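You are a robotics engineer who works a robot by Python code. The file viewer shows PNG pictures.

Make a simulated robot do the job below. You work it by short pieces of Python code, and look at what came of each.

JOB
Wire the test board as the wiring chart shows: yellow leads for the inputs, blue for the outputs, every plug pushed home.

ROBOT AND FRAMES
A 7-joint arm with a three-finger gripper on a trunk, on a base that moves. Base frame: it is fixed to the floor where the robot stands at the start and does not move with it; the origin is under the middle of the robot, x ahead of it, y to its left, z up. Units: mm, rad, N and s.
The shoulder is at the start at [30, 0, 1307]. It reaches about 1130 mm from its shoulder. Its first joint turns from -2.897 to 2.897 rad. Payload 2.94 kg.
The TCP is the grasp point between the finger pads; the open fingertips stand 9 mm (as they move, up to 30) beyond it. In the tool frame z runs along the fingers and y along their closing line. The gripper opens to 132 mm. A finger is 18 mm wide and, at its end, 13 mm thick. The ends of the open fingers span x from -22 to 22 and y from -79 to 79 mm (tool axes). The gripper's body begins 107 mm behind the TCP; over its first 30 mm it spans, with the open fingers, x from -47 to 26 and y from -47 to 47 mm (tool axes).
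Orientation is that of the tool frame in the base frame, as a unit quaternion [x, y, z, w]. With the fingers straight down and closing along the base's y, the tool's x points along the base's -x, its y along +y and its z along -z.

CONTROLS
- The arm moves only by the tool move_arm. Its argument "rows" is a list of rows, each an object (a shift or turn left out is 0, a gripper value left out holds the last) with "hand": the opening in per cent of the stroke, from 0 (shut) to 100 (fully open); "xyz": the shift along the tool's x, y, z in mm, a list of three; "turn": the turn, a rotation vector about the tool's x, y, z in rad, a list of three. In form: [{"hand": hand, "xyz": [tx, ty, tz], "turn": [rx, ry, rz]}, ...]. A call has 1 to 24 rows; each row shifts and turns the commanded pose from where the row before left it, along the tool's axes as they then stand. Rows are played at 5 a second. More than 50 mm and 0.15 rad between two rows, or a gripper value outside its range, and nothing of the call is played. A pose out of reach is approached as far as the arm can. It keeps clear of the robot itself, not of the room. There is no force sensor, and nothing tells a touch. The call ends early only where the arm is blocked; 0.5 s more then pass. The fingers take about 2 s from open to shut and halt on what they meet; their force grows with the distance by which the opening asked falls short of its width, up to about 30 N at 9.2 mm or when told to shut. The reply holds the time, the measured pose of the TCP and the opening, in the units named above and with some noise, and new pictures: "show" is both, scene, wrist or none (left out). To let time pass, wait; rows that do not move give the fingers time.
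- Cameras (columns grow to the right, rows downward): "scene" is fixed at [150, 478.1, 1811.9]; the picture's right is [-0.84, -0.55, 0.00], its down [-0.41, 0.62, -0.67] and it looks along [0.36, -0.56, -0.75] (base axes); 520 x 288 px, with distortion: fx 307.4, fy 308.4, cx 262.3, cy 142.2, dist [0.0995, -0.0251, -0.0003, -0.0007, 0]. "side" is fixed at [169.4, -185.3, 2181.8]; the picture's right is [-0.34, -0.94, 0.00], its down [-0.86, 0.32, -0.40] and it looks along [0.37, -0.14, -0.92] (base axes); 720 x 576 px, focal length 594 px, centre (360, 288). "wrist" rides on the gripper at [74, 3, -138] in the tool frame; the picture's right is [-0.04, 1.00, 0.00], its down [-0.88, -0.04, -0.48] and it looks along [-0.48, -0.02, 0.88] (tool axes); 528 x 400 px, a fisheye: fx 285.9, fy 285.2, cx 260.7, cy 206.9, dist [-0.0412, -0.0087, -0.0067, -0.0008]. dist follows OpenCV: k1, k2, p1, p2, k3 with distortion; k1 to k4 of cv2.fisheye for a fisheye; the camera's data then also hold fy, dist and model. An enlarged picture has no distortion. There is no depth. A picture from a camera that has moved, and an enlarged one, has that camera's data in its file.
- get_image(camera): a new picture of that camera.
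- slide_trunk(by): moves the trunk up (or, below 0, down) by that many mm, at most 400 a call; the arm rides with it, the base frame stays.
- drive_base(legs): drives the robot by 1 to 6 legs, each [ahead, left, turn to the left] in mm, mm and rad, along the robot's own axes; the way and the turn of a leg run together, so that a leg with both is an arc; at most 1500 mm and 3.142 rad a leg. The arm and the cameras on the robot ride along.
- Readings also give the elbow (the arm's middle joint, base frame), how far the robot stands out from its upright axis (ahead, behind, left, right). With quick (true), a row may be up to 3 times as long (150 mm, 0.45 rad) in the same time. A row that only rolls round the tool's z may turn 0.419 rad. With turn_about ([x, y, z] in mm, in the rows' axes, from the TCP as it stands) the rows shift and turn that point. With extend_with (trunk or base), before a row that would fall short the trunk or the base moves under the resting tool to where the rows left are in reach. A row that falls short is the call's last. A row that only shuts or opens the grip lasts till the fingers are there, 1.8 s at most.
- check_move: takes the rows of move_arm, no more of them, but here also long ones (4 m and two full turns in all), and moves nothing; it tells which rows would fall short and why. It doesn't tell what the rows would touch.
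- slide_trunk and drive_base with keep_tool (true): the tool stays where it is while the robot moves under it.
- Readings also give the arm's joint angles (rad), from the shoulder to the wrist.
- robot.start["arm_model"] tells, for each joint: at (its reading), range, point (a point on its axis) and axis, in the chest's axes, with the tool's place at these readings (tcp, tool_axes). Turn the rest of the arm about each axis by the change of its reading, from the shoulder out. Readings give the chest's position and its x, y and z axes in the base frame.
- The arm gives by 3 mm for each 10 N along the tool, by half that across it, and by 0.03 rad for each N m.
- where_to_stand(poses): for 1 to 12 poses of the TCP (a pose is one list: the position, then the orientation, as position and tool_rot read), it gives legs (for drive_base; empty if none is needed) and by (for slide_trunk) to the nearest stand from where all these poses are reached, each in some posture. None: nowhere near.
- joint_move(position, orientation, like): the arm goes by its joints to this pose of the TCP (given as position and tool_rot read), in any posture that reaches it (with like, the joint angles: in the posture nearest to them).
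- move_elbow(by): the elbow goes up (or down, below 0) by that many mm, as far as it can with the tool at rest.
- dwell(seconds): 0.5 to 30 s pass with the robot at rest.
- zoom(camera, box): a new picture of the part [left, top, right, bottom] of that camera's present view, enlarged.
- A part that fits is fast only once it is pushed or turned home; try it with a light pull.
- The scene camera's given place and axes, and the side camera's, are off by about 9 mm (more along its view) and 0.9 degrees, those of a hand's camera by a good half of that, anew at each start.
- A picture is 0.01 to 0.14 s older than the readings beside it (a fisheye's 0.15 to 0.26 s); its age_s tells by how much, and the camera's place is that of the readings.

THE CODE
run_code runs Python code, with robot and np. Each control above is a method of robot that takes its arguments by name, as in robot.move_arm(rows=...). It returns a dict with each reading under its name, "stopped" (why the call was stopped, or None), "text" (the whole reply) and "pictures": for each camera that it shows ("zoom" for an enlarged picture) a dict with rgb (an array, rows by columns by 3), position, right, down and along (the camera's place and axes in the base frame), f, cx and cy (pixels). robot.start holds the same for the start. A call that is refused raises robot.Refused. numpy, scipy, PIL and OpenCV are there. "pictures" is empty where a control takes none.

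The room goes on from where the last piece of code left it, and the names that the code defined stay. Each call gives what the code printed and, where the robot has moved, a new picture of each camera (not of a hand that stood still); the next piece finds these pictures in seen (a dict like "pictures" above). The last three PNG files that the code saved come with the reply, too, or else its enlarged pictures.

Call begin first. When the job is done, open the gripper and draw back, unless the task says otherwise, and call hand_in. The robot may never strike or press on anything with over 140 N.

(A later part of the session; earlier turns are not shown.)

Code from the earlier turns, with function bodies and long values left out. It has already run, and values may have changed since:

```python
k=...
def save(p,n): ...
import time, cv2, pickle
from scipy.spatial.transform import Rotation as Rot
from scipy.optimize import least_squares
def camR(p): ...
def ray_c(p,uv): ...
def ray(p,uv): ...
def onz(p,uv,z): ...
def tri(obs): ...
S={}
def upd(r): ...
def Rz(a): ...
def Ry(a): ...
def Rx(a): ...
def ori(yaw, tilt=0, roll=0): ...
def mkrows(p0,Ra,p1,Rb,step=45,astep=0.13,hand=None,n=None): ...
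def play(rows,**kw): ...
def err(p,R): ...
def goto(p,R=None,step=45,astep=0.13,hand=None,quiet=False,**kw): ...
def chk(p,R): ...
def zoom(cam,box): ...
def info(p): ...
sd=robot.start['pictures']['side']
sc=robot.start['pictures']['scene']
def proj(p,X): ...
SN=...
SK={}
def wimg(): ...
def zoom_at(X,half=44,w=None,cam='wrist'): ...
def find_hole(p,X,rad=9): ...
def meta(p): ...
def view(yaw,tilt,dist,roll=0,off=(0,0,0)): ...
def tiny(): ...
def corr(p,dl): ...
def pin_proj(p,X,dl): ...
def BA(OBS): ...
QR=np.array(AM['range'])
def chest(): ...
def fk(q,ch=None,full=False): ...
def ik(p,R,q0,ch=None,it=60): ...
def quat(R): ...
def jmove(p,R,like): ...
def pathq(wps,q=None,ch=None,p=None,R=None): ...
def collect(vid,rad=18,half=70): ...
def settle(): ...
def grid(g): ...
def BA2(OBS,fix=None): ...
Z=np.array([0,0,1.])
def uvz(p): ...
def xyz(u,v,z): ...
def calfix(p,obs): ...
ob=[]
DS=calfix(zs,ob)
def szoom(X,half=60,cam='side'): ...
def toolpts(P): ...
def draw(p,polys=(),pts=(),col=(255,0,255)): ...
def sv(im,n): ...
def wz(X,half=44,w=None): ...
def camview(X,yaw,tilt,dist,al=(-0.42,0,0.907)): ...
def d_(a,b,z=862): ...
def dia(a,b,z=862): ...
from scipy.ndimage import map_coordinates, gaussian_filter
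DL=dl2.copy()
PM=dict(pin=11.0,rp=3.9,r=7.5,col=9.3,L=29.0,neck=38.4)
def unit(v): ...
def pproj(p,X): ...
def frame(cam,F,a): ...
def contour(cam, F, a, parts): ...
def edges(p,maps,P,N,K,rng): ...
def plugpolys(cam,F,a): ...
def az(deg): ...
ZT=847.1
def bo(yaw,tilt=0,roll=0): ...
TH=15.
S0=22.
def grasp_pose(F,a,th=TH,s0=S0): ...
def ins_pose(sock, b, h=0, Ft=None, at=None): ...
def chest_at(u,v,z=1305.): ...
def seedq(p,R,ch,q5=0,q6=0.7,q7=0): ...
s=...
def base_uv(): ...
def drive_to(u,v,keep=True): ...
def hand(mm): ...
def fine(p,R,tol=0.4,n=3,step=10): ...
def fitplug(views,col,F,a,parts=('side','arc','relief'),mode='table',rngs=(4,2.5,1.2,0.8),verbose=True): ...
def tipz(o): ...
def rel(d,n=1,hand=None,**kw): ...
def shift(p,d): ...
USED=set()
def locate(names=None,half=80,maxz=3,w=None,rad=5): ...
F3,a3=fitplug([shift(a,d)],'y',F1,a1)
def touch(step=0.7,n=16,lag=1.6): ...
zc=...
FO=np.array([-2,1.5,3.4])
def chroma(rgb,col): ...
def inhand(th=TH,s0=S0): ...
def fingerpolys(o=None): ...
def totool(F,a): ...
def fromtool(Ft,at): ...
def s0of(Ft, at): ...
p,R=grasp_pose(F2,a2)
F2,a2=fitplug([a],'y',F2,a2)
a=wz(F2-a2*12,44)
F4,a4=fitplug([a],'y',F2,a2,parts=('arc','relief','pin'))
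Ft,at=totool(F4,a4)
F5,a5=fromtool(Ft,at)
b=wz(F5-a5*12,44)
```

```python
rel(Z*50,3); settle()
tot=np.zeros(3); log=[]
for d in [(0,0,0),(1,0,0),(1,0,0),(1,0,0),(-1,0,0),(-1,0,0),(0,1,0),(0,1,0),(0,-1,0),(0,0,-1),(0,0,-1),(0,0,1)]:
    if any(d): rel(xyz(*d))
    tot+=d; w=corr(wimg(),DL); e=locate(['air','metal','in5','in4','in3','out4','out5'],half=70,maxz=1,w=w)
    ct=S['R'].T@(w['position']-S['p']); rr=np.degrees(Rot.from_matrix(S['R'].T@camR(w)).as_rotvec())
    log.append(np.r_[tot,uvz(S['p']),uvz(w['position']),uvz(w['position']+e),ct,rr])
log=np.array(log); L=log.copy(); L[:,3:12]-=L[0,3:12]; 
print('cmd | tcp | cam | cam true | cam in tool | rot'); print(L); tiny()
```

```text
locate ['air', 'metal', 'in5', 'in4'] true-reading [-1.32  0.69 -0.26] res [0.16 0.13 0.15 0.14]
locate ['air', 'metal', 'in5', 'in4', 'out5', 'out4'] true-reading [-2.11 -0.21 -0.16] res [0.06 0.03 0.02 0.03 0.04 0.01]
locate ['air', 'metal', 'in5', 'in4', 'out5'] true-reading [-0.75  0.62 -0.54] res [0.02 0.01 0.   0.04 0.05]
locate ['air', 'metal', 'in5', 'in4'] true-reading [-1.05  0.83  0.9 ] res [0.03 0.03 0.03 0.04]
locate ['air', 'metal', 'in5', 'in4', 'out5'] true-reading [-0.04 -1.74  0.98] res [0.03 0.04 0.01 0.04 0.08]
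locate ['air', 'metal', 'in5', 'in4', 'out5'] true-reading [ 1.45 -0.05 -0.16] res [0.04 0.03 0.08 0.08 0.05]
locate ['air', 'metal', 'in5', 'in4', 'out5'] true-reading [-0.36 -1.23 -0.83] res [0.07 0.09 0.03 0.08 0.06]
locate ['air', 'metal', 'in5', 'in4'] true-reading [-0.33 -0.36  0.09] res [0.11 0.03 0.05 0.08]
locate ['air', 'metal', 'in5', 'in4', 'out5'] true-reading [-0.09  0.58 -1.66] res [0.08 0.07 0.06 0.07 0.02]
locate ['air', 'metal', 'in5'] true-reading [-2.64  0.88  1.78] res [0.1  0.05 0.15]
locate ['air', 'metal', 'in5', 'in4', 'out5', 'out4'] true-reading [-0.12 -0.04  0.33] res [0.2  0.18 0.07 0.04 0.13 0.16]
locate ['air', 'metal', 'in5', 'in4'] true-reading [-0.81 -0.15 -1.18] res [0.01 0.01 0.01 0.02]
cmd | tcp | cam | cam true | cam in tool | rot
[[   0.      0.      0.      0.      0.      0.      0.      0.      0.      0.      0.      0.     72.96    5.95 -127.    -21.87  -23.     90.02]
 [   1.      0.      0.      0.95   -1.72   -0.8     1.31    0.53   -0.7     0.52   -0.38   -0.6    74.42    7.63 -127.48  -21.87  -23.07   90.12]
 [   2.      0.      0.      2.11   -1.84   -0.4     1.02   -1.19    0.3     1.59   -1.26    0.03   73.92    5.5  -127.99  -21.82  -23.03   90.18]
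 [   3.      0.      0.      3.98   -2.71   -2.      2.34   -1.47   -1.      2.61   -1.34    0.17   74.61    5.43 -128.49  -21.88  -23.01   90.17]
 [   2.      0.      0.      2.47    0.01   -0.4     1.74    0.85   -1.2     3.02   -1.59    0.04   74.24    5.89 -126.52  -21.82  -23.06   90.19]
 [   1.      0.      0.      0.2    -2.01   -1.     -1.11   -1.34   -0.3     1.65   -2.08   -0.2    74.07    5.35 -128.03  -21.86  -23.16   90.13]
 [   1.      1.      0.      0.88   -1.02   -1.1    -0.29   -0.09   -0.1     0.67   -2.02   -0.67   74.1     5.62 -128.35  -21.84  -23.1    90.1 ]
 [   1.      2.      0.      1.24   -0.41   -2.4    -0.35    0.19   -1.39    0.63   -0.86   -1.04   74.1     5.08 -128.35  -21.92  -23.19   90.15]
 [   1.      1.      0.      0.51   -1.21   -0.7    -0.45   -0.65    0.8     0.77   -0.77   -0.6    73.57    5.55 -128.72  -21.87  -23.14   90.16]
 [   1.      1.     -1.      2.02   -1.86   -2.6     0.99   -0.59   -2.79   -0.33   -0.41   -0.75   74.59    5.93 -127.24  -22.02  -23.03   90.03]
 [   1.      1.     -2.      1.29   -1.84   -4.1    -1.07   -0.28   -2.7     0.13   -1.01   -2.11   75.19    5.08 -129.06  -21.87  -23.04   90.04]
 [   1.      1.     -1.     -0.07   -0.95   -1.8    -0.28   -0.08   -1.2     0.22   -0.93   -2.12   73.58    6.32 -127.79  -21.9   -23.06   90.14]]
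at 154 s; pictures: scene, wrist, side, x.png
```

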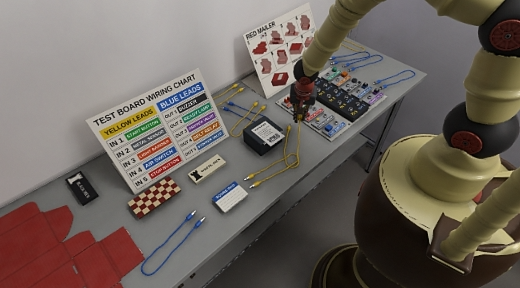

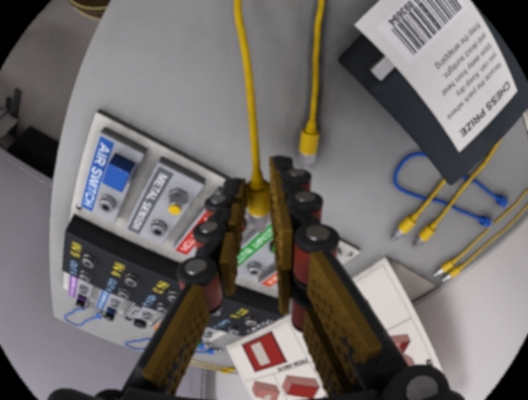

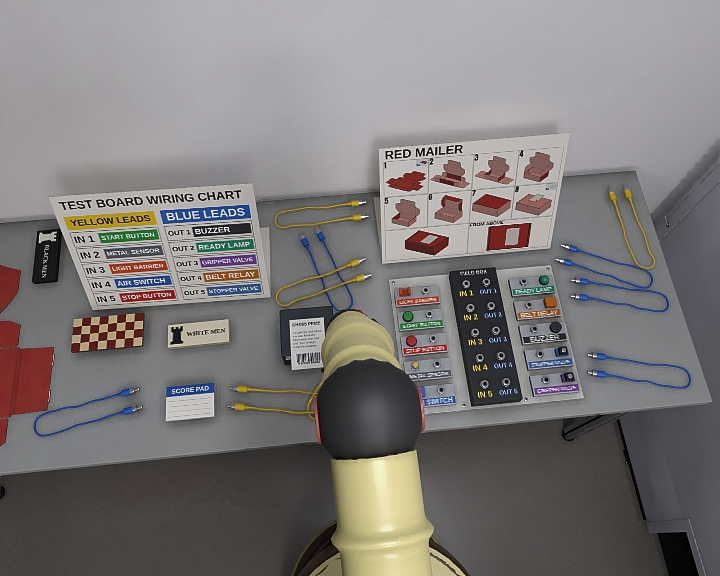

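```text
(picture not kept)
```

```python
CT=np.array([74.1,5.8,-127.9]); CR=Rot.from_rotvec(np.radians([-21.87,-23.07,90.12])).as_matrix()
def ptool(p):
    R=camR(p)@CR.T; return p['position']-R@CT,R
def totool(F,a,p): t,R=ptool(p); return R.T@(F-t),R.T@a
def fromtool(Ft,at,p): t,R=ptool(p); return R@Ft+t,R@at
def route(wps,step=25,astep=0.1,dry=False,hand=None):
    Q=pathq(wps); mar=np.minimum(Q[:,:7]-QR[:,0],QR[:,1]-Q[:,:7]).min(0)
    print('path: ik err %.4f'%Q[:,7].max(),'margins',mar,'min|q6| %.2f'%abs(Q[:,5]).min(),'end',Q[-1,:7])
    if dry: return Q
    rows=[];p,R=S['p'],S['R']
    for p1,R1 in wps: rows+=mkrows(p,R,p1,R1,step,astep,hand); p,R=np.array(p1,float),R1
    for i in range(0,len(rows),24):
        r=upd(robot.move_arm(rows=rows[i:i+24]))
        if r.get('stopped') or 'short' in r['text']: print(r['text']); break
    e,ea=err(p,R); print('at',uvz(S['p']),'err',uvz(e),ea,'open',S['o'],'q',S['q'])
    if np.linalg.norm(e)>15: raise RuntimeError('fell short')
wps=[(xyz(590,-230,1020),bo(-70,10)),(xyz(600,-300,1050),bo(-110,-25)),(xyz(640,-400,1040),bo(-150,-60)),ins_pose('in1',0,60)]
Q=route(wps,dry=True); print(Q[::4])
```

```text
path: ik err 0.0000 margins [1.85 1.56 0.48 0.98 0.41 0.93 1.5 ] min|q6| 0.37 end [0.87 0.5  1.17 1.18 2.45 1.08 0.19]
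[[ 0.25  0.22  0.91  1.56 -0.57  0.37  1.5   0.  ]
 [ 0.34  0.23  0.76  1.58 -0.21  0.52  1.37  0.  ]
 [ 0.5   0.26  0.72  1.56  0.21  0.59  1.12  0.  ]
 [ 0.64  0.29  0.72  1.51  0.51  0.72  0.99  0.  ]
 [ 0.78  0.3   0.76  1.47  0.82  0.79  0.86  0.  ]
 [ 0.9   0.31  0.86  1.43  1.18  0.85  0.67  0.  ]
 [ 0.99  0.35  0.95  1.38  1.51  0.95  0.54  0.  ]
 [ 0.97  0.39  1.07  1.31  1.96  0.99  0.35  0.  ]
 [ 0.87  0.5   1.17  1.18  2.45  1.08  0.19  0.  ]]
at 154 s; pictures: none, as the robot has not moved
```

```python
route(wps); settle()
Ft,at=inhand(); w=corr(wimg(),DL); F,a_=fromtool(Ft,at,w)
b=wz(F-a_*8,44,w); sv(draw(b,plugpolys(b['position'],F,a_)),'a.png')
save(szoom(xyz(620,-300,900),130),'b.png'); save(szoom(xyz(650,-380,930),60,'scene'),'c.png')
```

```text
path: ik err 0.0000 margins [1.85 1.56 0.48 0.98 0.41 0.93 1.5 ] min|q6| 0.37 end [0.87 0.5  1.17 1.18 2.45 1.08 0.19]
at [ 714.53 -440.26  989.3 ] err [-0.15 -0.16 -0.84] [ 0.31 -0.28  0.28] open 14.8 q [0.87 0.46 1.21 1.17 2.46 1.07 0.18]
at 163 s; pictures: scene, wrist, side, a.png, b.png, c.png
```

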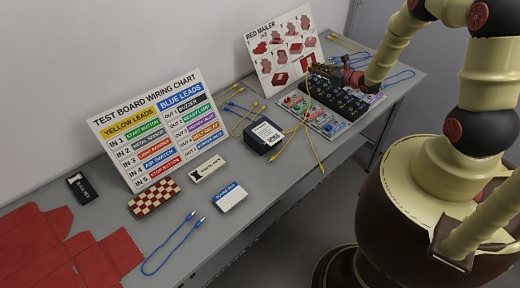

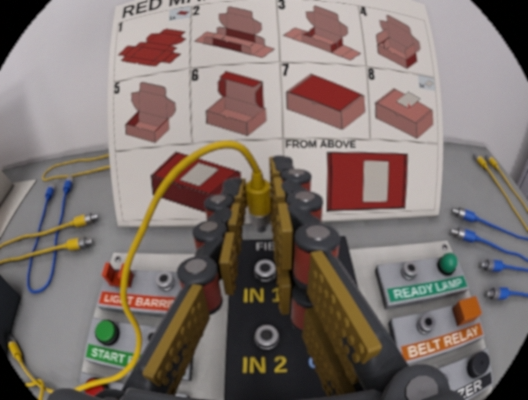

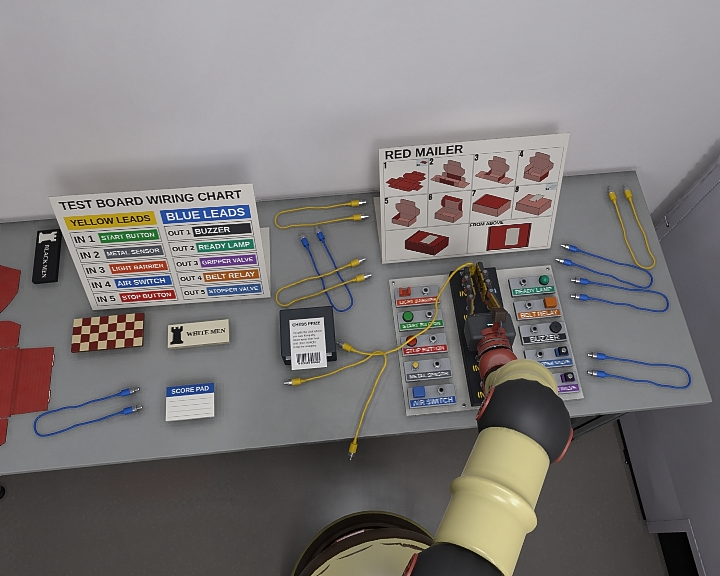

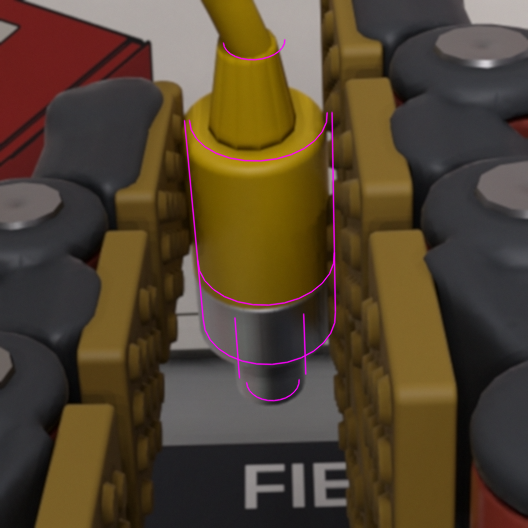

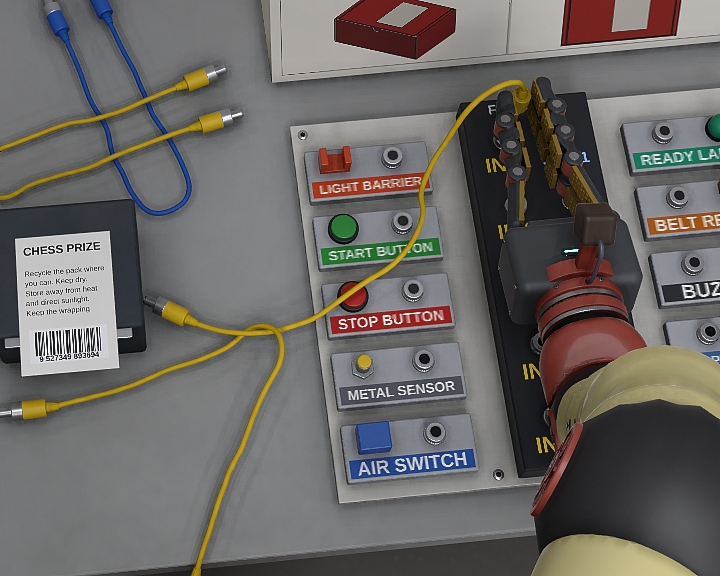

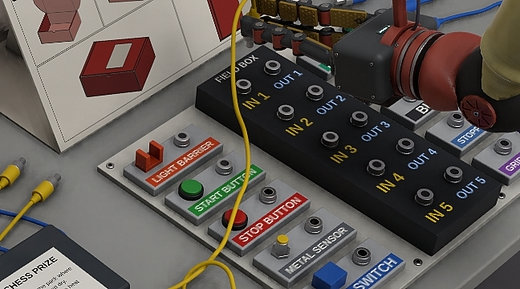

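```python
save(szoom(xyz(560,-190,850),60),'a.png'); save(szoom(xyz(440,-150,850),60),'b.png'); save(szoom(xyz(530,-170,850),50,'scene'),'c.png')
```

```text
at 163 s; pictures: a.png, b.png, c.png
```

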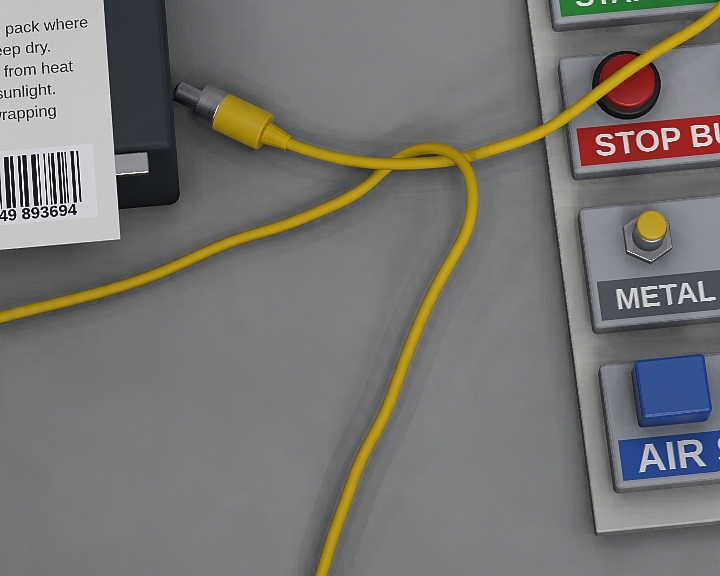

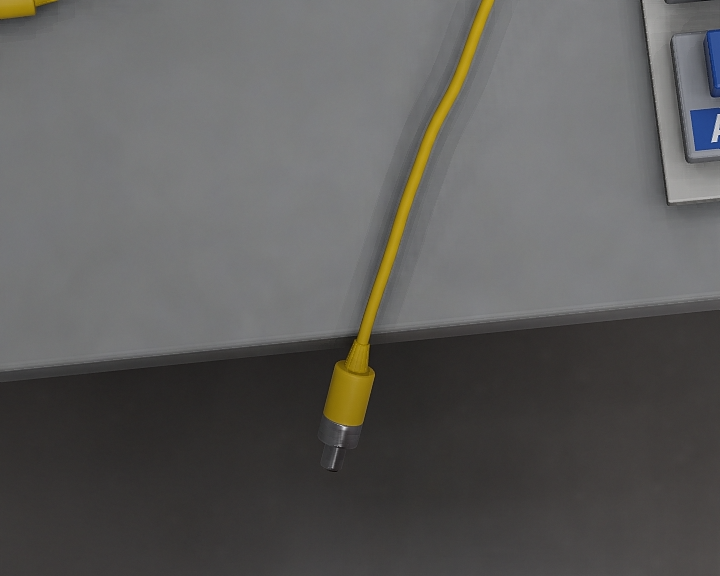

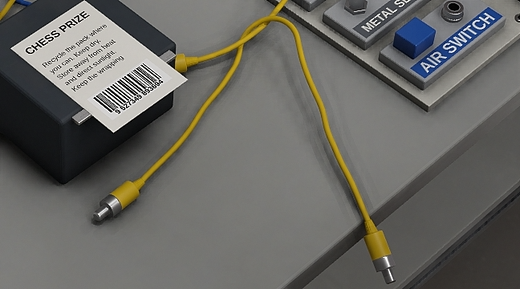

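```python
def contour(cam,F,a,parts):
    m,n=frame(cam,F,a); P=[];N=[];K=[]
    def add(p,d,k): P.append(p);N.append(d);K.append(k)
    r=PM['r']
    for sg in(1,-1):
        if 'side' in parts:
            for s in np.linspace(11,26.5,10): add(F-a*s+sg*n*r,sg*n,0)
        if 'relief' in parts:
            for s in np.linspace(34.5,37.5,4): add(F-a*s+sg*n*(4.3-1.3*(s-29)/9.4),sg*n,0)
        if 'pin' in parts:
            for s in np.linspace(-9.3,-7,5): add(F-a*s+sg*n*PM['rp'],sg*n,1)
        if 'collar' in parts:
            for s in np.linspace(1,8,6): add(F-a*s+sg*n*r,sg*n,1)
    if 'arc' in parts:
        for t in np.radians(np.linspace(-60,60,16)): add(F-a*PM['col']+r*(m*np.cos(t)+n*np.sin(t)),a+0.5*(m*np.cos(t)+n*np.sin(t))*abs(np.sin(t))*0,0)
    if 'tip' in parts:
        for t in np.radians(np.linspace(-50,50,8)): add(F+a*(PM['pin']-0.3)+3.5*(m*np.cos(t)+n*np.sin(t)),a,1)
    return np.array(P),np.array(N),np.array(K)
def fithand(p,col,Ft,at,prior=None,parts=('arc','relief','pin','tip'),rngs=(2.5,1.5,0.8,0.6),sig=(0.5,2,1.5)):
    # in-hand fit, in the tool frame tied to the camera; prior=(depth, at)
    t,R=ptool(p); mp=(gaussian_filter(chroma(p['rgb'],col),0.7),gaussian_filter(p['rgb'].astype(np.float32).mean(2),0.7))
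    d0,at0=prior or (s0of(Ft,at)[1],at); Ft=np.array(Ft,float)
    for rng in rngs:
        xy,d,ok,sc_=edges(p,mp,*contour(p['position'],R@Ft+t,R@at,parts),rng)
        e1=np.array([0,1.,0]); e2=np.cross(at,e1)
        pose=lambda x:(Ft+x[:3],unit(at+e1*x[3]/20+e2*x[4]/20))
        def res(x):
            f,b=pose(x); r=(((pproj(p,contour(p['position'],R@f+t,R@b,parts)[0])-xy)*d).sum(1)/sc_)[ok]
            k=0.2*rng; r=np.sign(r)*k*np.sqrt(np.log1p((r/k)**2))
            return np.r_[r/0.15,(s0of(f,b)[1]-d0)/sig[0],np.degrees((b-at0)@e2)/sig[1],np.degrees(b[1]-at0[1])/sig[2]]
        s=least_squares(res,np.zeros(5)); Ft,at=pose(s.x)
    print('hand: s0,depth,lat',s0of(Ft,at),'theta %.1f side %.1f'%(np.degrees(np.arctan2(at[2],-at[0])),np.degrees(at[1])),'n',ok.sum(),'med %.2f'%np.median(abs(s.fun[:-3])*0.15))
    return Ft,at
def circ(X,r): th=np.linspace(0,2*np.pi,33); return X+r*np.c_[np.cos(th),np.sin(th),0*th]
H={}
H['Ft'],H['at']=fithand(b,'y',*inhand(),prior=(1.3,inhand()[1]))
p,R=ins_pose('in1',0,19,H['Ft'],H['at']); goto(p,R,step=12); settle()
w=corr(wimg(),DL); d=locate(w=w,half=60,maxz=4)
b=shift(wz(SK['in1']+Z*16,44,w),d); H['Ft'],H['at']=fithand(b,'y',H['Ft'],H['at'],prior=(1.3,inhand()[1]))
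F,a_=fromtool(H['Ft'],H['at'],b); print('tip - socket',uvz(F+a_*11-SK['in1']),'axis',uvz(a_))
sv(draw(b,plugpolys(b['position'],F,a_)+[circ(SK['in1'],4.5)]),'a.png')
s1=szoom(F,60); sv(cv2.resize(draw(s1,plugpolys(s1['position'],F,a_)+[circ(SK['in1'],4.5)])[188:388,235:485],None,fx=2.5,fy=2.5,interpolation=cv2.INTER_CUBIC),'b.png')
s2=szoom(F,43,'scene'); save(s2,'c.png')
```

```text
hand: s0,depth,lat [22.99  1.22 -0.63] theta 14.5 side 0.4 n 40 med 0.06
at [ 583.3 -603.6  949.1] err [ 0.56  1.08 -0.72] [-0.11 -0.08  0.13] open 14.8 q [0.87 0.58 1.21 1.09 2.46 1.11 0.18]
locate ['in2', 'in1'] true-reading [-0.1  -0.32  0.11] res [0.01 0.01]
hand: s0,depth,lat [22.94  1.3  -0.42] theta 14.2 side 0.1 n 37 med 0.07
tip - socket [0.84 0.62 8.08] axis [-0.01  0.01 -1.  ]
at 165 s; pictures: scene, wrist, side, a.png, b.png, c.png
```

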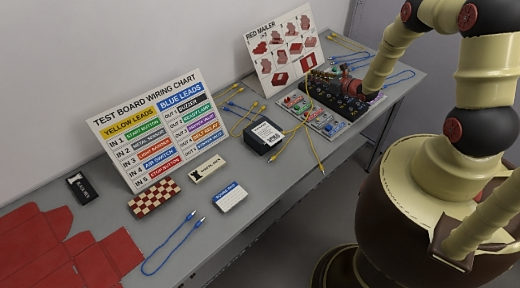

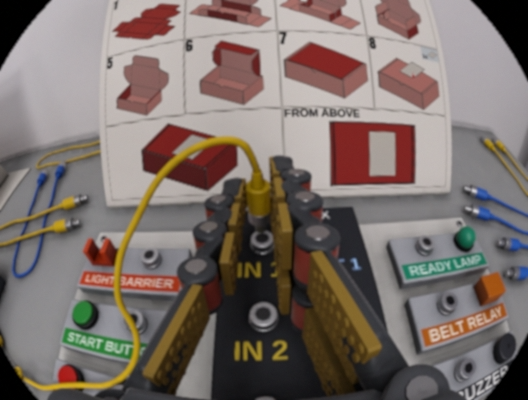

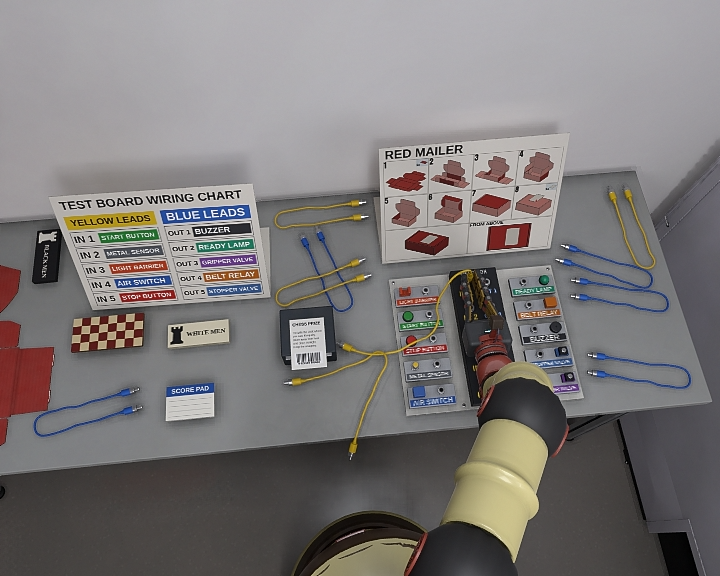

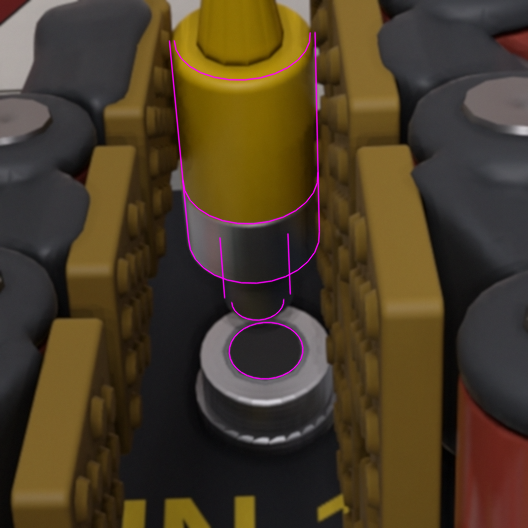

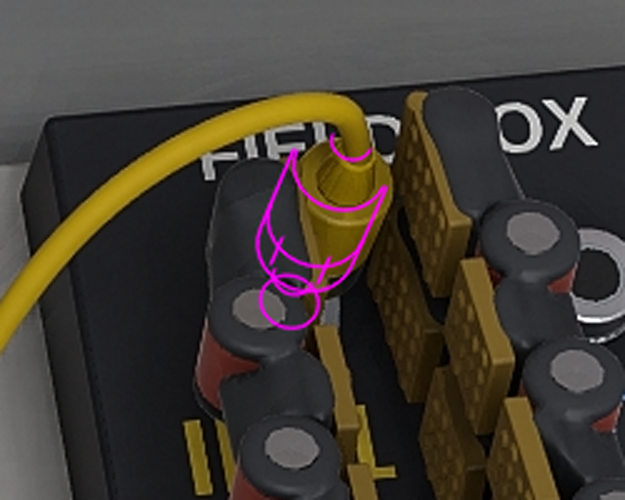

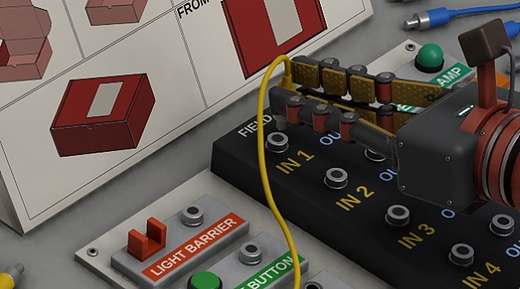

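```python
MASK=np.zeros((400,528),np.uint8)
cv2.fillPoly(MASK,[np.array([(218,174),(247,174),(243,260),(236,296),(211,324),(172,400),(108,400),(166,290),(171,260),(190,222),(201,192)]),
  np.array([(270,152),(297,152),(319,172),(332,202),(347,232),(349,265),(448,400),(320,400),(279,313),(270,200)]),np.array([(240,150),(278,150),(278,228),(240,228)])],1)
def locate(names=None,half=75,maxz=3,w=None,rad=5,mask=True,verbose=True):
    w=w or corr(wimg(),DL); todo=[]
    for n in (names or SN):
        u,v=proj(w,SK[n])
        if n not in USED and 25<u<503 and 15<v<378 and (SK[n]-w['position'])@w['along']>30 and not(mask and S['o']<35 and MASK[int(v),int(u)]): todo.append(n)
    todo.sort(key=lambda n:np.linalg.norm(SK[n]-w['position'])); ob=[]; k=0
    while todo and (k<maxz or (len(ob)<2 and k<maxz+3)):
        n=todo[0]; p=wz(SK[n],half,w); Hh,W=p['rgb'].shape[:2]; k+=1
        for m in list(todo):
            u,v=proj(p,SK[m])
            if m==n or (25<u<W-25 and 25<v<Hh-25):
                todo.remove(m); b=find_hole(p,SK[m],rad)
                if b and 0.8<b[2]<1.25: ob.append((m,p,b[1]+0.5))
    if len(ob)<1: print('locate: none'); return np.zeros(3)
    while True:
        A=np.zeros((3,3));b=np.zeros(3);L=[]
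        for m,p,uv in ob:
            o,d=ray(p,uv); M=np.eye(3)-np.outer(d[0],d[0]); A+=M; b+=M@(SK[m]-o); L.append((M,SK[m]-o))
        d=np.linalg.solve(A+np.eye(3)*0.01,b); rs=[np.linalg.norm(M@(e-d)) for M,e in L]
        if len(ob)>2 and max(rs)>0.5: ob.pop(int(np.argmax(rs)))
        else: break
    if verbose: print('locate',' '.join(o[0] for o in ob),uvz(d),'res %.2f'%max(rs))
    return d
def measure(sock,col,name='a.png',refit=True):
    w=corr(wimg(),DL); d=locate(w=w); F,a_=fromtool(H['Ft'],H['at'],w)
    b=shift(wz(F-a_*8,44,w),d)
    if refit: H['Ft'],H['at']=fithand(b,col,H['Ft'],H['at'],prior=H['prior'],parts=('arc','relief'))
    F,a_=fromtool(H['Ft'],H['at'],b); e=F+a_*11-SK[sock]
    print('  tip - socket',uvz(e),'axis',uvz(a_),'open',S['o']); H['b']=b; H['F']=F; H['a']=a_
    if name: sv(draw(b,plugpolys(b['position'],F,a_)+[circ(SK[sock],4.5)]),name)
    return e
H['prior']=(1.3,inhand()[1])
rel(xyz(-0.84,-0.62,-4)); e=measure('in1','y')
rel(-e*[1,1,0]-Z*(e[2]-1.5)); e=measure('in1','y','b.png')
s2=szoom(H['F'],43,'scene'); sv(cv2.resize(s2['rgb'][84:204,160:360],None,fx=3,fy=3,interpolation=cv2.INTER_CUBIC),'c.png')
```

```text
locate in2 [-0.29  0.02 -0.14] res 0.00
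hand: s0,depth,lat [22.99  1.22 -1.4 ] theta 14.1 side -3.3 n 21 med 0.05
  tip - socket [-0.64  3.32  5.17] axis [-0.01  0.07 -1.  ] open 14.8
locate in2 buzzer [-0.89  0.07  0.61] res 0.04
hand: s0,depth,lat [22.96  1.25 -1.3 ] theta 13.4 side -2.8 n 22 med 0.06
  tip - socket [ 0.28 -0.19  0.91] axis [-0.02  0.06 -1.  ] open 14.8
at 166 s; pictures: scene, wrist, side, a.png, b.png, c.png
```

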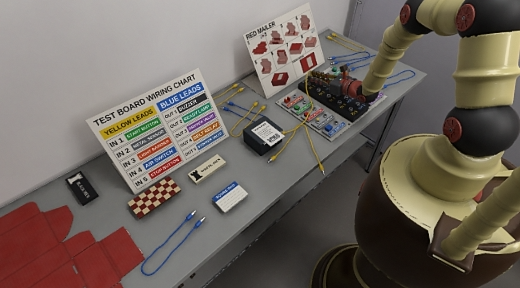

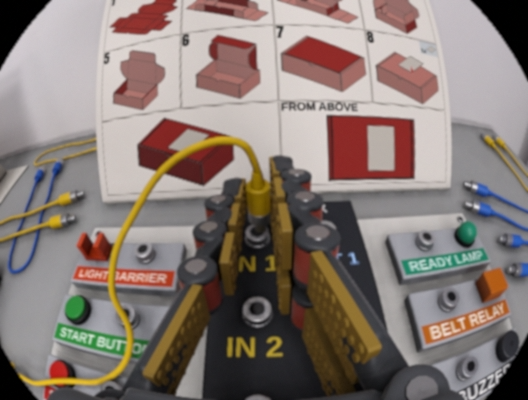

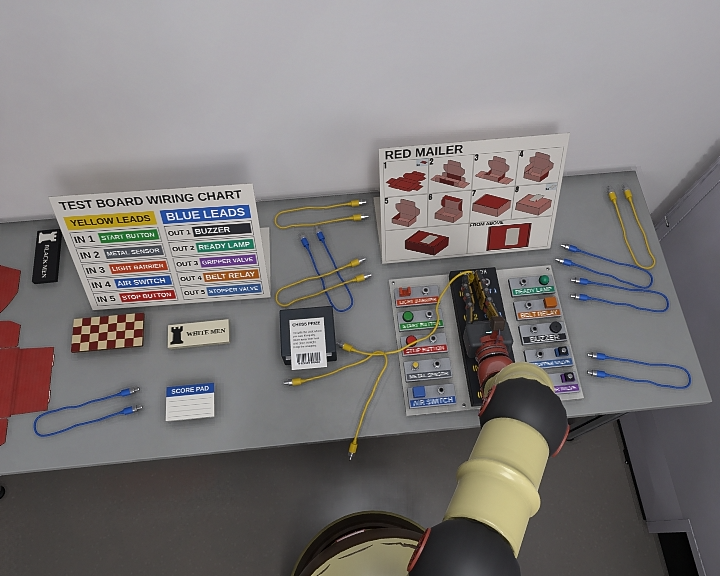

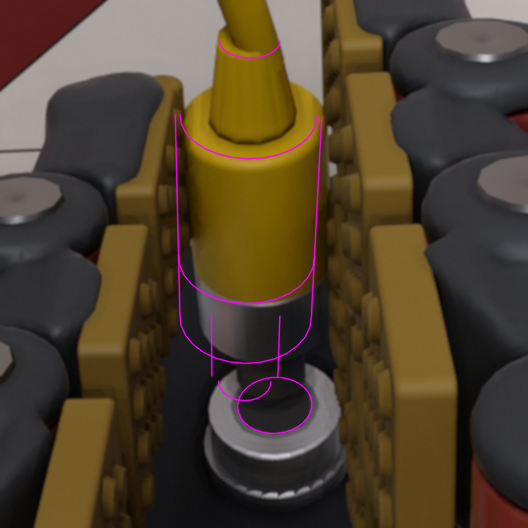

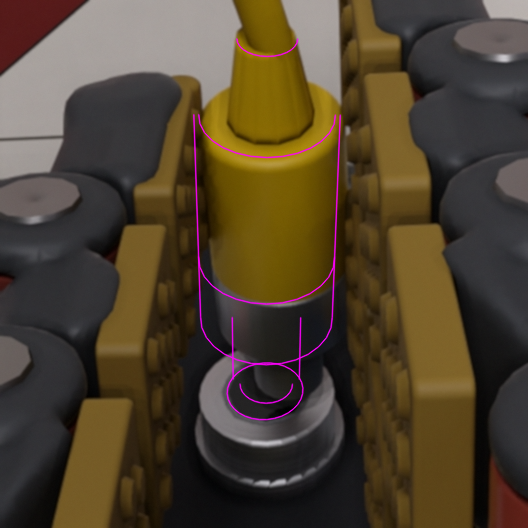

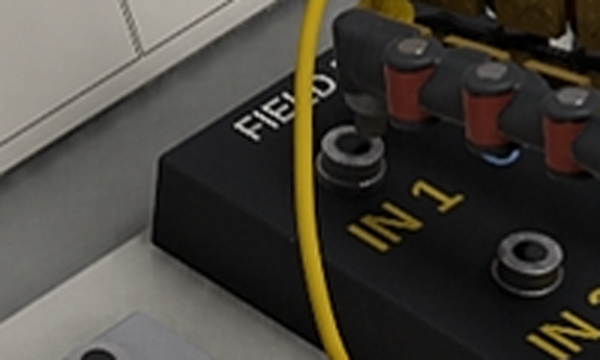

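```python
def mkhand(s0,dep,lat,th,side=0):
    t=np.radians(th); at=unit([-np.cos(t),np.radians(side),np.sin(t)]); return FO+np.array([0,lat,28.8-dep])+at*s0,at
H['Ft'],H['at']=mkhand(22.94,1.3,-0.42,14.2,0.1)
rel(Z*2); e=measure('in1','y',refit=False)
rel(-e*[1,1,0]); e=measure('in1','y','b.png',refit=False)
s2=szoom(H['F'],43,'scene'); sv(cv2.resize(s2['rgb'][84:204,160:360],None,fx=3,fy=3,interpolation=cv2.INTER_CUBIC),'c.png')
```

```text
locate in2 buzzer [-0.74  1.25 -2.15] res 0.03
  tip - socket [-0.04 -3.19  0.18] axis [-0.01  0.   -1.  ] open 14.8
locate in2 buzzer [-1.96  0.16 -0.67] res 0.06
  tip - socket [-0.92 -0.09  2.35] axis [-0.01  0.01 -1.  ] open 14.8
at 167 s; pictures: scene, wrist, side, a.png, b.png, c.png
```

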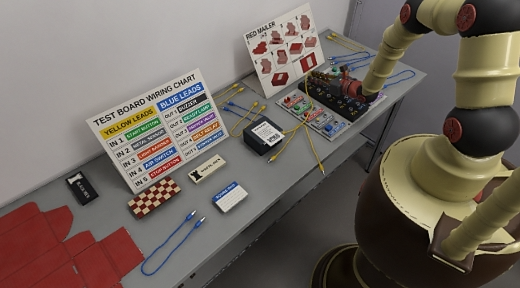

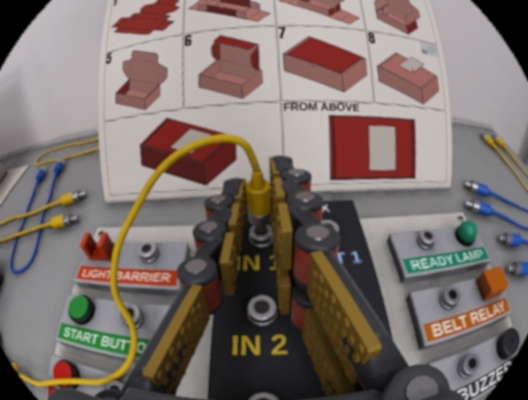

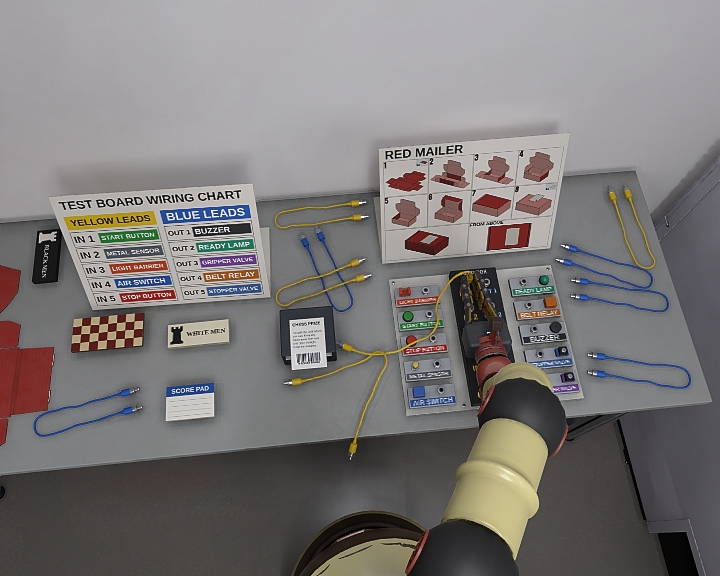

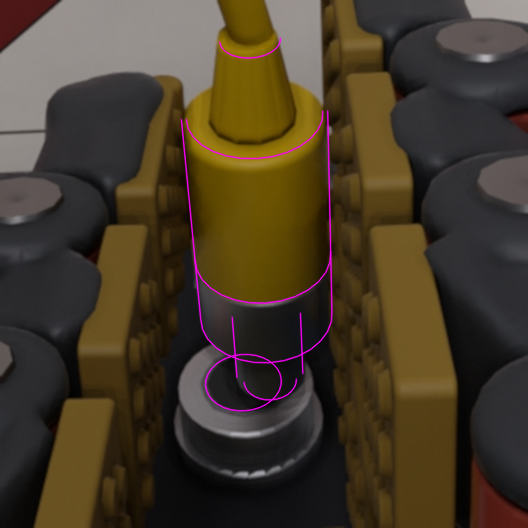

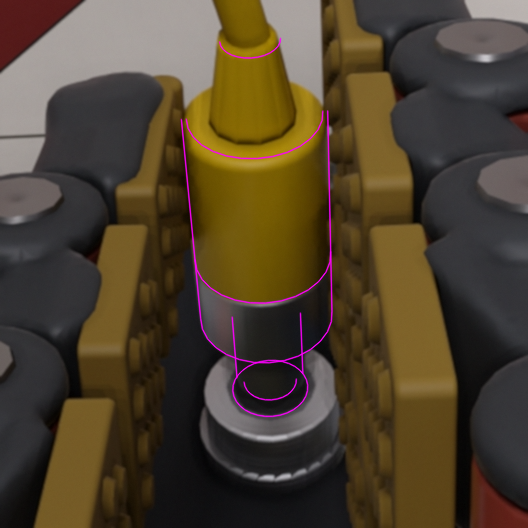

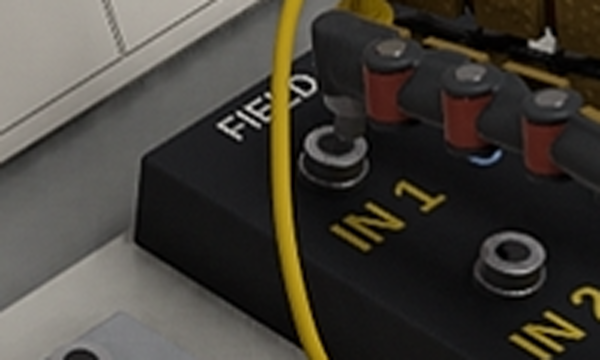

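```python
DC=calfix(zc,[(SK[n],np.array(u,float)) for n,u in [('in1',(207,110)),('out1',(224,101)),('in5',(317,181)),('out5',(335,170)),('air',(279,216))]])
s2=szoom(H['F'],43,'scene'); s3=szoom(SK['metal'],43,'scene'); ob=[]
def up(p,k):
    q=dict(p); q['rgb']=cv2.resize(p['rgb'],None,fx=k,fy=k,interpolation=cv2.INTER_CUBIC); q['f']=p['f']*k; q['cx']=p['cx']*k; q['cy']=p['cy']*k; return q
def crop(p,X,hw,hh):
    u,v=np.round(proj(p,X)).astype(int); x0=max(u-hw,0);y0=max(v-hh,0); q=dict(p); q['rgb']=p['rgb'][y0:v+hh,x0:u+hw]; q['cx']=p['cx']-x0; q['cy']=p['cy']-y0; return q
for s_ in (s2,s3):
    for n in SN:
        u,v=proj(corr(s_,DC),SK[n])
        if 15<u<505 and 15<v<273 and n!='in1':
            k=up(s_,2); b=find_hole(corr(k,DC),SK[n],4)
            if b: ob.append((k,SK[n],b[1]+0.5,n))
print([o[3] for o in ob])
s=least_squares(lambda d:np.r_[np.concatenate([(proj(corr(k,d),X)-uv)/0.6 for k,X,uv,n in ob]),d[:3]/9,d[3:]/0.015],DC,x_scale=[1,1,1,.001,.001,.001],loss='soft_l1'); DC=s.x; print(DC[:3],np.degrees(DC[3:]),s.fun[:-6].std()*0.6)
def szoom(X,half=60,cam='side'):
    D=DS if cam=='side' else DC; base=corr(sd if cam=='side' else sc,D)
    u,v=proj(base,X); Hh,W=base['rgb'].shape[:2]; hv=half*Hh/W
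    return corr(zoom(cam,[max(0,u-half),max(0,v-hv),min(W,u+half),min(Hh,v+hv)]),D)
k=up(crop(corr(s2,DC),SK['in1']+Z*8,40,35),7); save(k,'a.png'); sv(draw(k,plugpolys(k['position'],H['F'],H['a'])+[circ(SK['in1'],4.5),circ(SK['in1'],8.3)]),'b.png')
```

```text
Traceback (most recent call last):
  File "code39", line 2, in <module>
    DC=calfix(zc,[(SK[n],np.array(u,float)) for n,u in [('in1',(207,110)),('out1',(224,101)),('in5',(317,181)),('out5',(335,170)),('air',(279,216))]])
  File "code16", line 12, in calfix
    s=least_squares(res,np.zeros(6),x_scale=[1,1,1,.001,.001,.001]); print(s.x[:3],np.degrees(s.x[3:]),s.fun[:-6].std()*0.5); return s.x
  File "code16", line 11, in res
    pc=corr(p,d); return np.r_[np.concatenate([(proj(pc,X)-uv-0.5)/0.5 for X,uv in obs]),d[:3]/9,d[3:]/0.015]
  File "code12", line 4, in corr
    q=dict(p); R=camR(p); q['position']=np.array(p['position'])+R@dl[:3]; R2=R@Rot.from_rotvec(dl[3:6]).as_matrix()
TypeError: 'numpy.float64' object is not iterable
at 167 s; pictures: none, as the robot has not moved
```

```python
zc_=zoom('scene',[260,40,400,150])
DC=calfix(zc_,[(SK[n],np.array(u,float)) for n,u in [('in1',(207,110)),('out1',(224,101)),('in5',(317,181)),('out5',(335,170)),('air',(279,216))]])
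s2=szoom(H['F'],43,'scene'); s3=szoom(SK['metal'],43,'scene'); ob=[]
def up(p,k):
    q=dict(p); q['rgb']=cv2.resize(p['rgb'],None,fx=k,fy=k,interpolation=cv2.INTER_CUBIC); q['f']=p['f']*k; q['cx']=p['cx']*k; q['cy']=p['cy']*k; return q
def crop(p,X,hw,hh):
    u,v=np.round(proj(p,X)).astype(int); x0=max(u-hw,0);y0=max(v-hh,0); q=dict(p); q['rgb']=p['rgb'][y0:v+hh,x0:u+hw]; q['cx']=p['cx']-x0; q['cy']=p['cy']-y0; return q
for s_ in (s2,s3):
    k=up(s_,2)
    for n in SN:
        u,v=proj(corr(s_,DC),SK[n])
        if 15<u<505 and 15<v<273 and n!='in1':
            b=find_hole(corr(k,DC),SK[n],4)
            if b: ob.append((k,SK[n],b[1]+0.5,n))
print([o[3] for o in ob])
s=least_squares(lambda d:np.r_[np.concatenate([(proj(corr(k,d),X)-uv)/0.6 for k,X,uv,n in ob]),d[:3]/9,d[3:]/0.015],DC,x_scale=[1,1,1,.001,.001,.001],loss='soft_l1'); DC=s.x; print(DC[:3],np.degrees(DC[3:]),s.fun[:-6].std()*0.6)
def szoom(X,half=60,cam='side'):
    D=DS if cam=='side' else DC; base=corr(sd if cam=='side' else sc,D)
    u,v=proj(base,X); Hh,W=base['rgb'].shape[:2]; hv=half*Hh/W
    return corr(zoom(cam,[max(0,u-half),max(0,v-hv),min(W,u+half),min(Hh,v+hv)]),D)
k=up(crop(corr(s2,DC),SK['in1']+Z*8,40,35),7); save(k,'a.png'); sv(draw(k,plugpolys(k['position'],H['F'],H['a'])+[circ(SK['in1'],4.5),circ(SK['in1'],8.3)]),'b.png')
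```

```text
[-17.33   5.27  15.88] [-0.62  0.39 -1.09] 0.8284409605165333
['in2', 'in3', 'light', 'start', 'start', 'stop', 'metal', 'air']
[-2.02  0.64  0.63] [-0.64 -0.47  0.37] 0.0993753688592023
at 167 s; pictures: a.png, b.png
```

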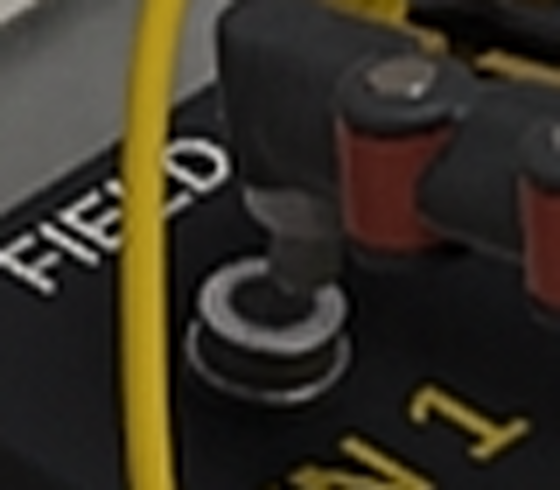

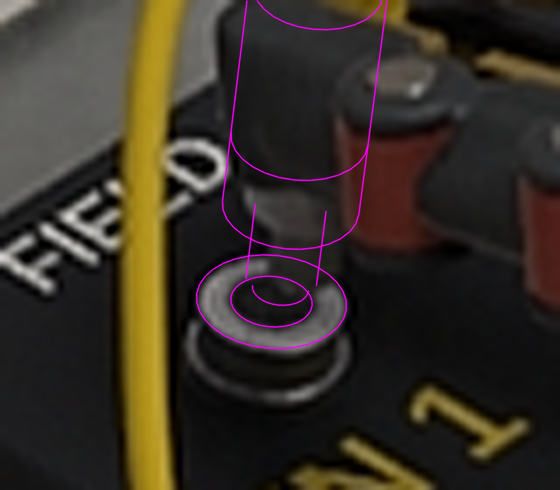

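```python
def slide(Ft,at,t):
    # move the plug toward the wrist camera along its line of sight
    return Ft+unit(CT-(Ft-at*5))*t
for i,t in enumerate((3.2,4.2)):
    Ft=slide(H['Ft'],H['at'],t); F,a_=fromtool(Ft,H['at'],H['b']); print(t,s0of(Ft,H['at']),uvz(F+a_*11-SK['in1']))
    sv(draw(k,plugpolys(k['position'],F,a_)),'ab'[i]+'.png')
sv(draw(H['b'],plugpolys(H['b']['position'],F,a_)),'c.png')
```

```text
3.2 [21.3   3.67 -0.34] [-3.2  -0.19  4.59]
4.2 [20.79  4.42 -0.31] [-3.92 -0.22  5.29]
at 167 s; pictures: a.png, b.png, c.png
```

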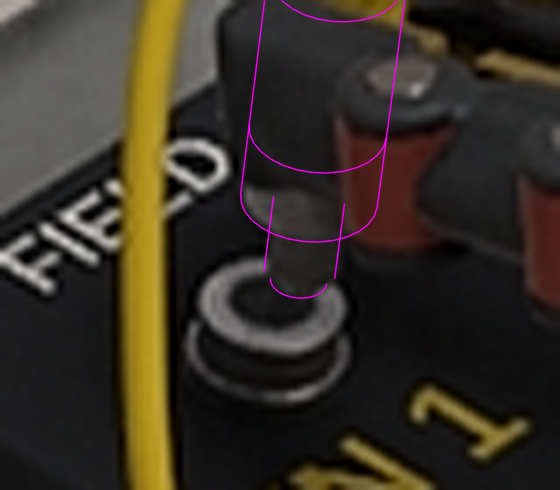

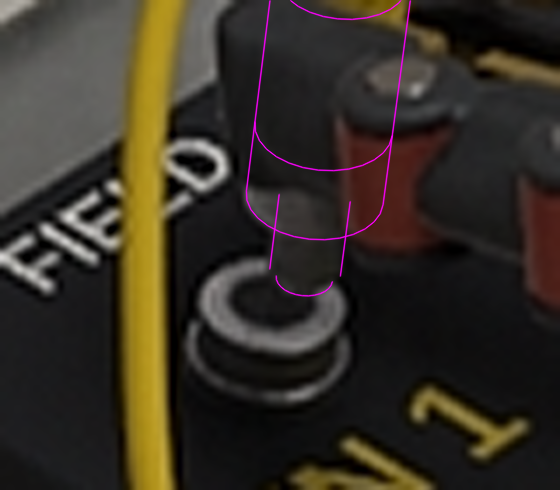

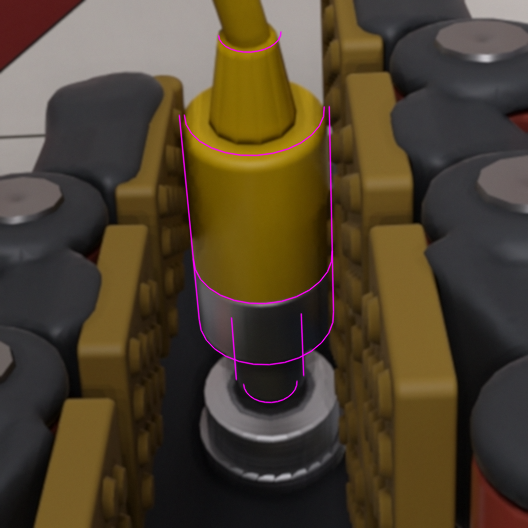

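```python
H['Ft']=slide(H['Ft'],H['at'],3.8); print(s0of(H['Ft'],H['at']))
def sceneview(sock,name='c.png',ov=True,cam='scene'):
    k=up(crop(szoom(SK[sock],43 if cam=='scene' else 60,cam),SK[sock]+Z*10,45,38),6)
    sv(draw(k,plugpolys(k['position'],H['F'],H['a'])) if ov else k['rgb'],name); return k
rel(xyz(3.6,0.2,-2.5)); e=measure('in1','y',refit=False)
if np.linalg.norm(e[:2])>0.35: rel(-e*[1,1,0]); e=measure('in1','y',refit=False)
sceneview('in1','b.png')
```

```text
[20.99  4.12 -0.32]
locate in2 buzzer [ 0.51  1.05 -1.57] res 0.06
  tip - socket [1.3  0.37 2.53] axis [-0.01  0.   -1.  ] open 14.8
locate in2 buzzer [-0.19  0.59 -2.  ] res 0.06
  tip - socket [0.6  0.35 2.6 ] axis [-0.01  0.01 -1.  ] open 14.8
at 168 s; pictures: scene, wrist, side, a.png, b.png
```

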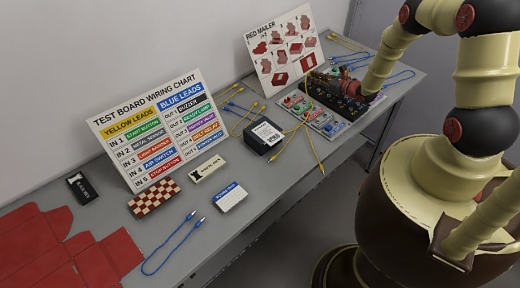

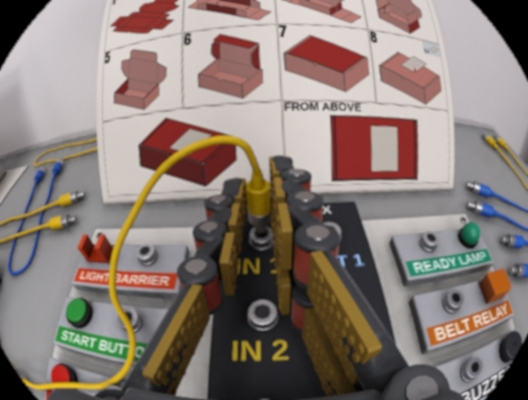

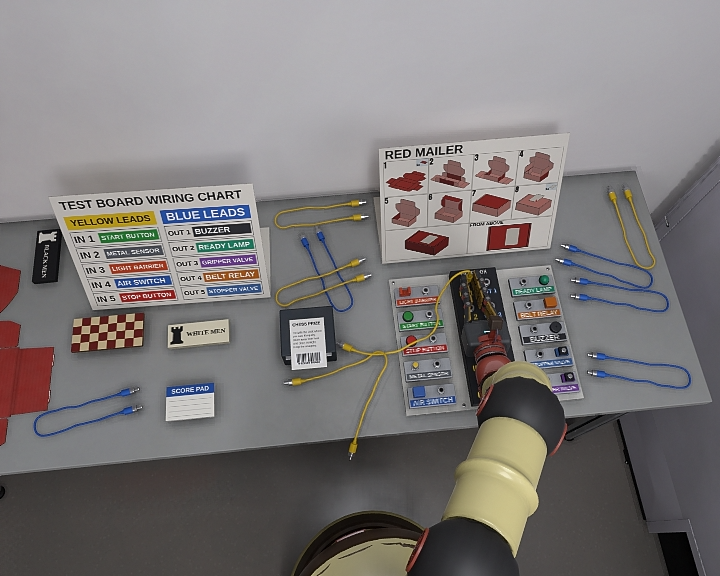

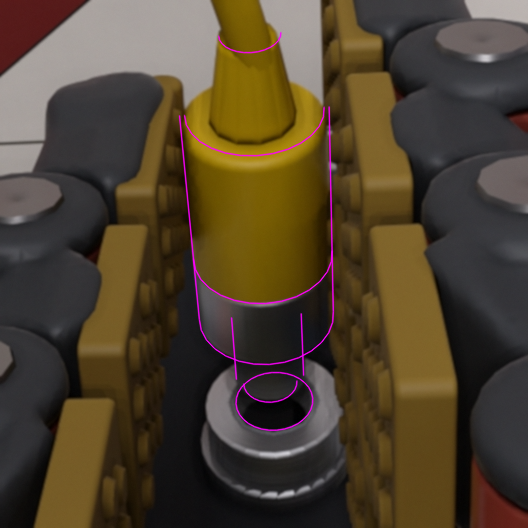

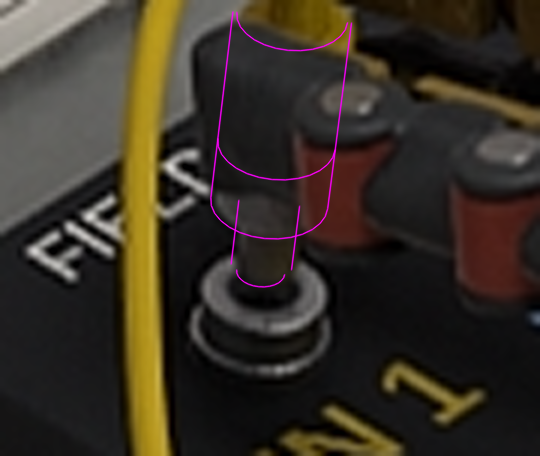

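```python
def slip(col):
    # slip of the plug in the picture since H['Ft'] was set: along its axis (mm)
    b=H['b']; mp=(gaussian_filter(chroma(b['rgb'],col),0.7),None); P,N,K=contour(b['position'],H['F'],H['a'],('arc',)); P,N,K=P[3:-3],N[3:-3],K[3:-3]
    xy,d,ok,sc_=edges(b,mp,P,N,K,5); return float(np.median((((xy-pproj(b,P))*d).sum(1)/sc_)[ok]))
rel(xyz(-0.5,-0.3,-3)); e=measure('in1','y',refit=False); print('slip',slip('y'))
for i in range(2):
    rel(-Z*3); e=measure('in1','y','bc'[i]+'.png',refit=False); print('slip',slip('y'))
```

```text
locate in2 [-0.7   0.06 -0.35] res 0.01
  tip - socket [-0.91 -0.02 -1.3 ] axis [-0.01  0.01 -1.  ] open 14.8
slip -0.08486568071312756
locate in2 [0.23 0.23 0.12] res 0.00
  tip - socket [-0.2  -0.03 -2.13] axis [-0.01  0.   -1.  ] open 14.8
slip -0.08541916206321741
locate in2 [-0.59  0.51 -0.28] res 0.01
  tip - socket [-0.2   0.07 -4.6 ] axis [-0.    0.01 -1.  ] open 14.8
slip -0.27017784018168045
at 170 s; pictures: scene, wrist, side, a.png, b.png, c.png
```

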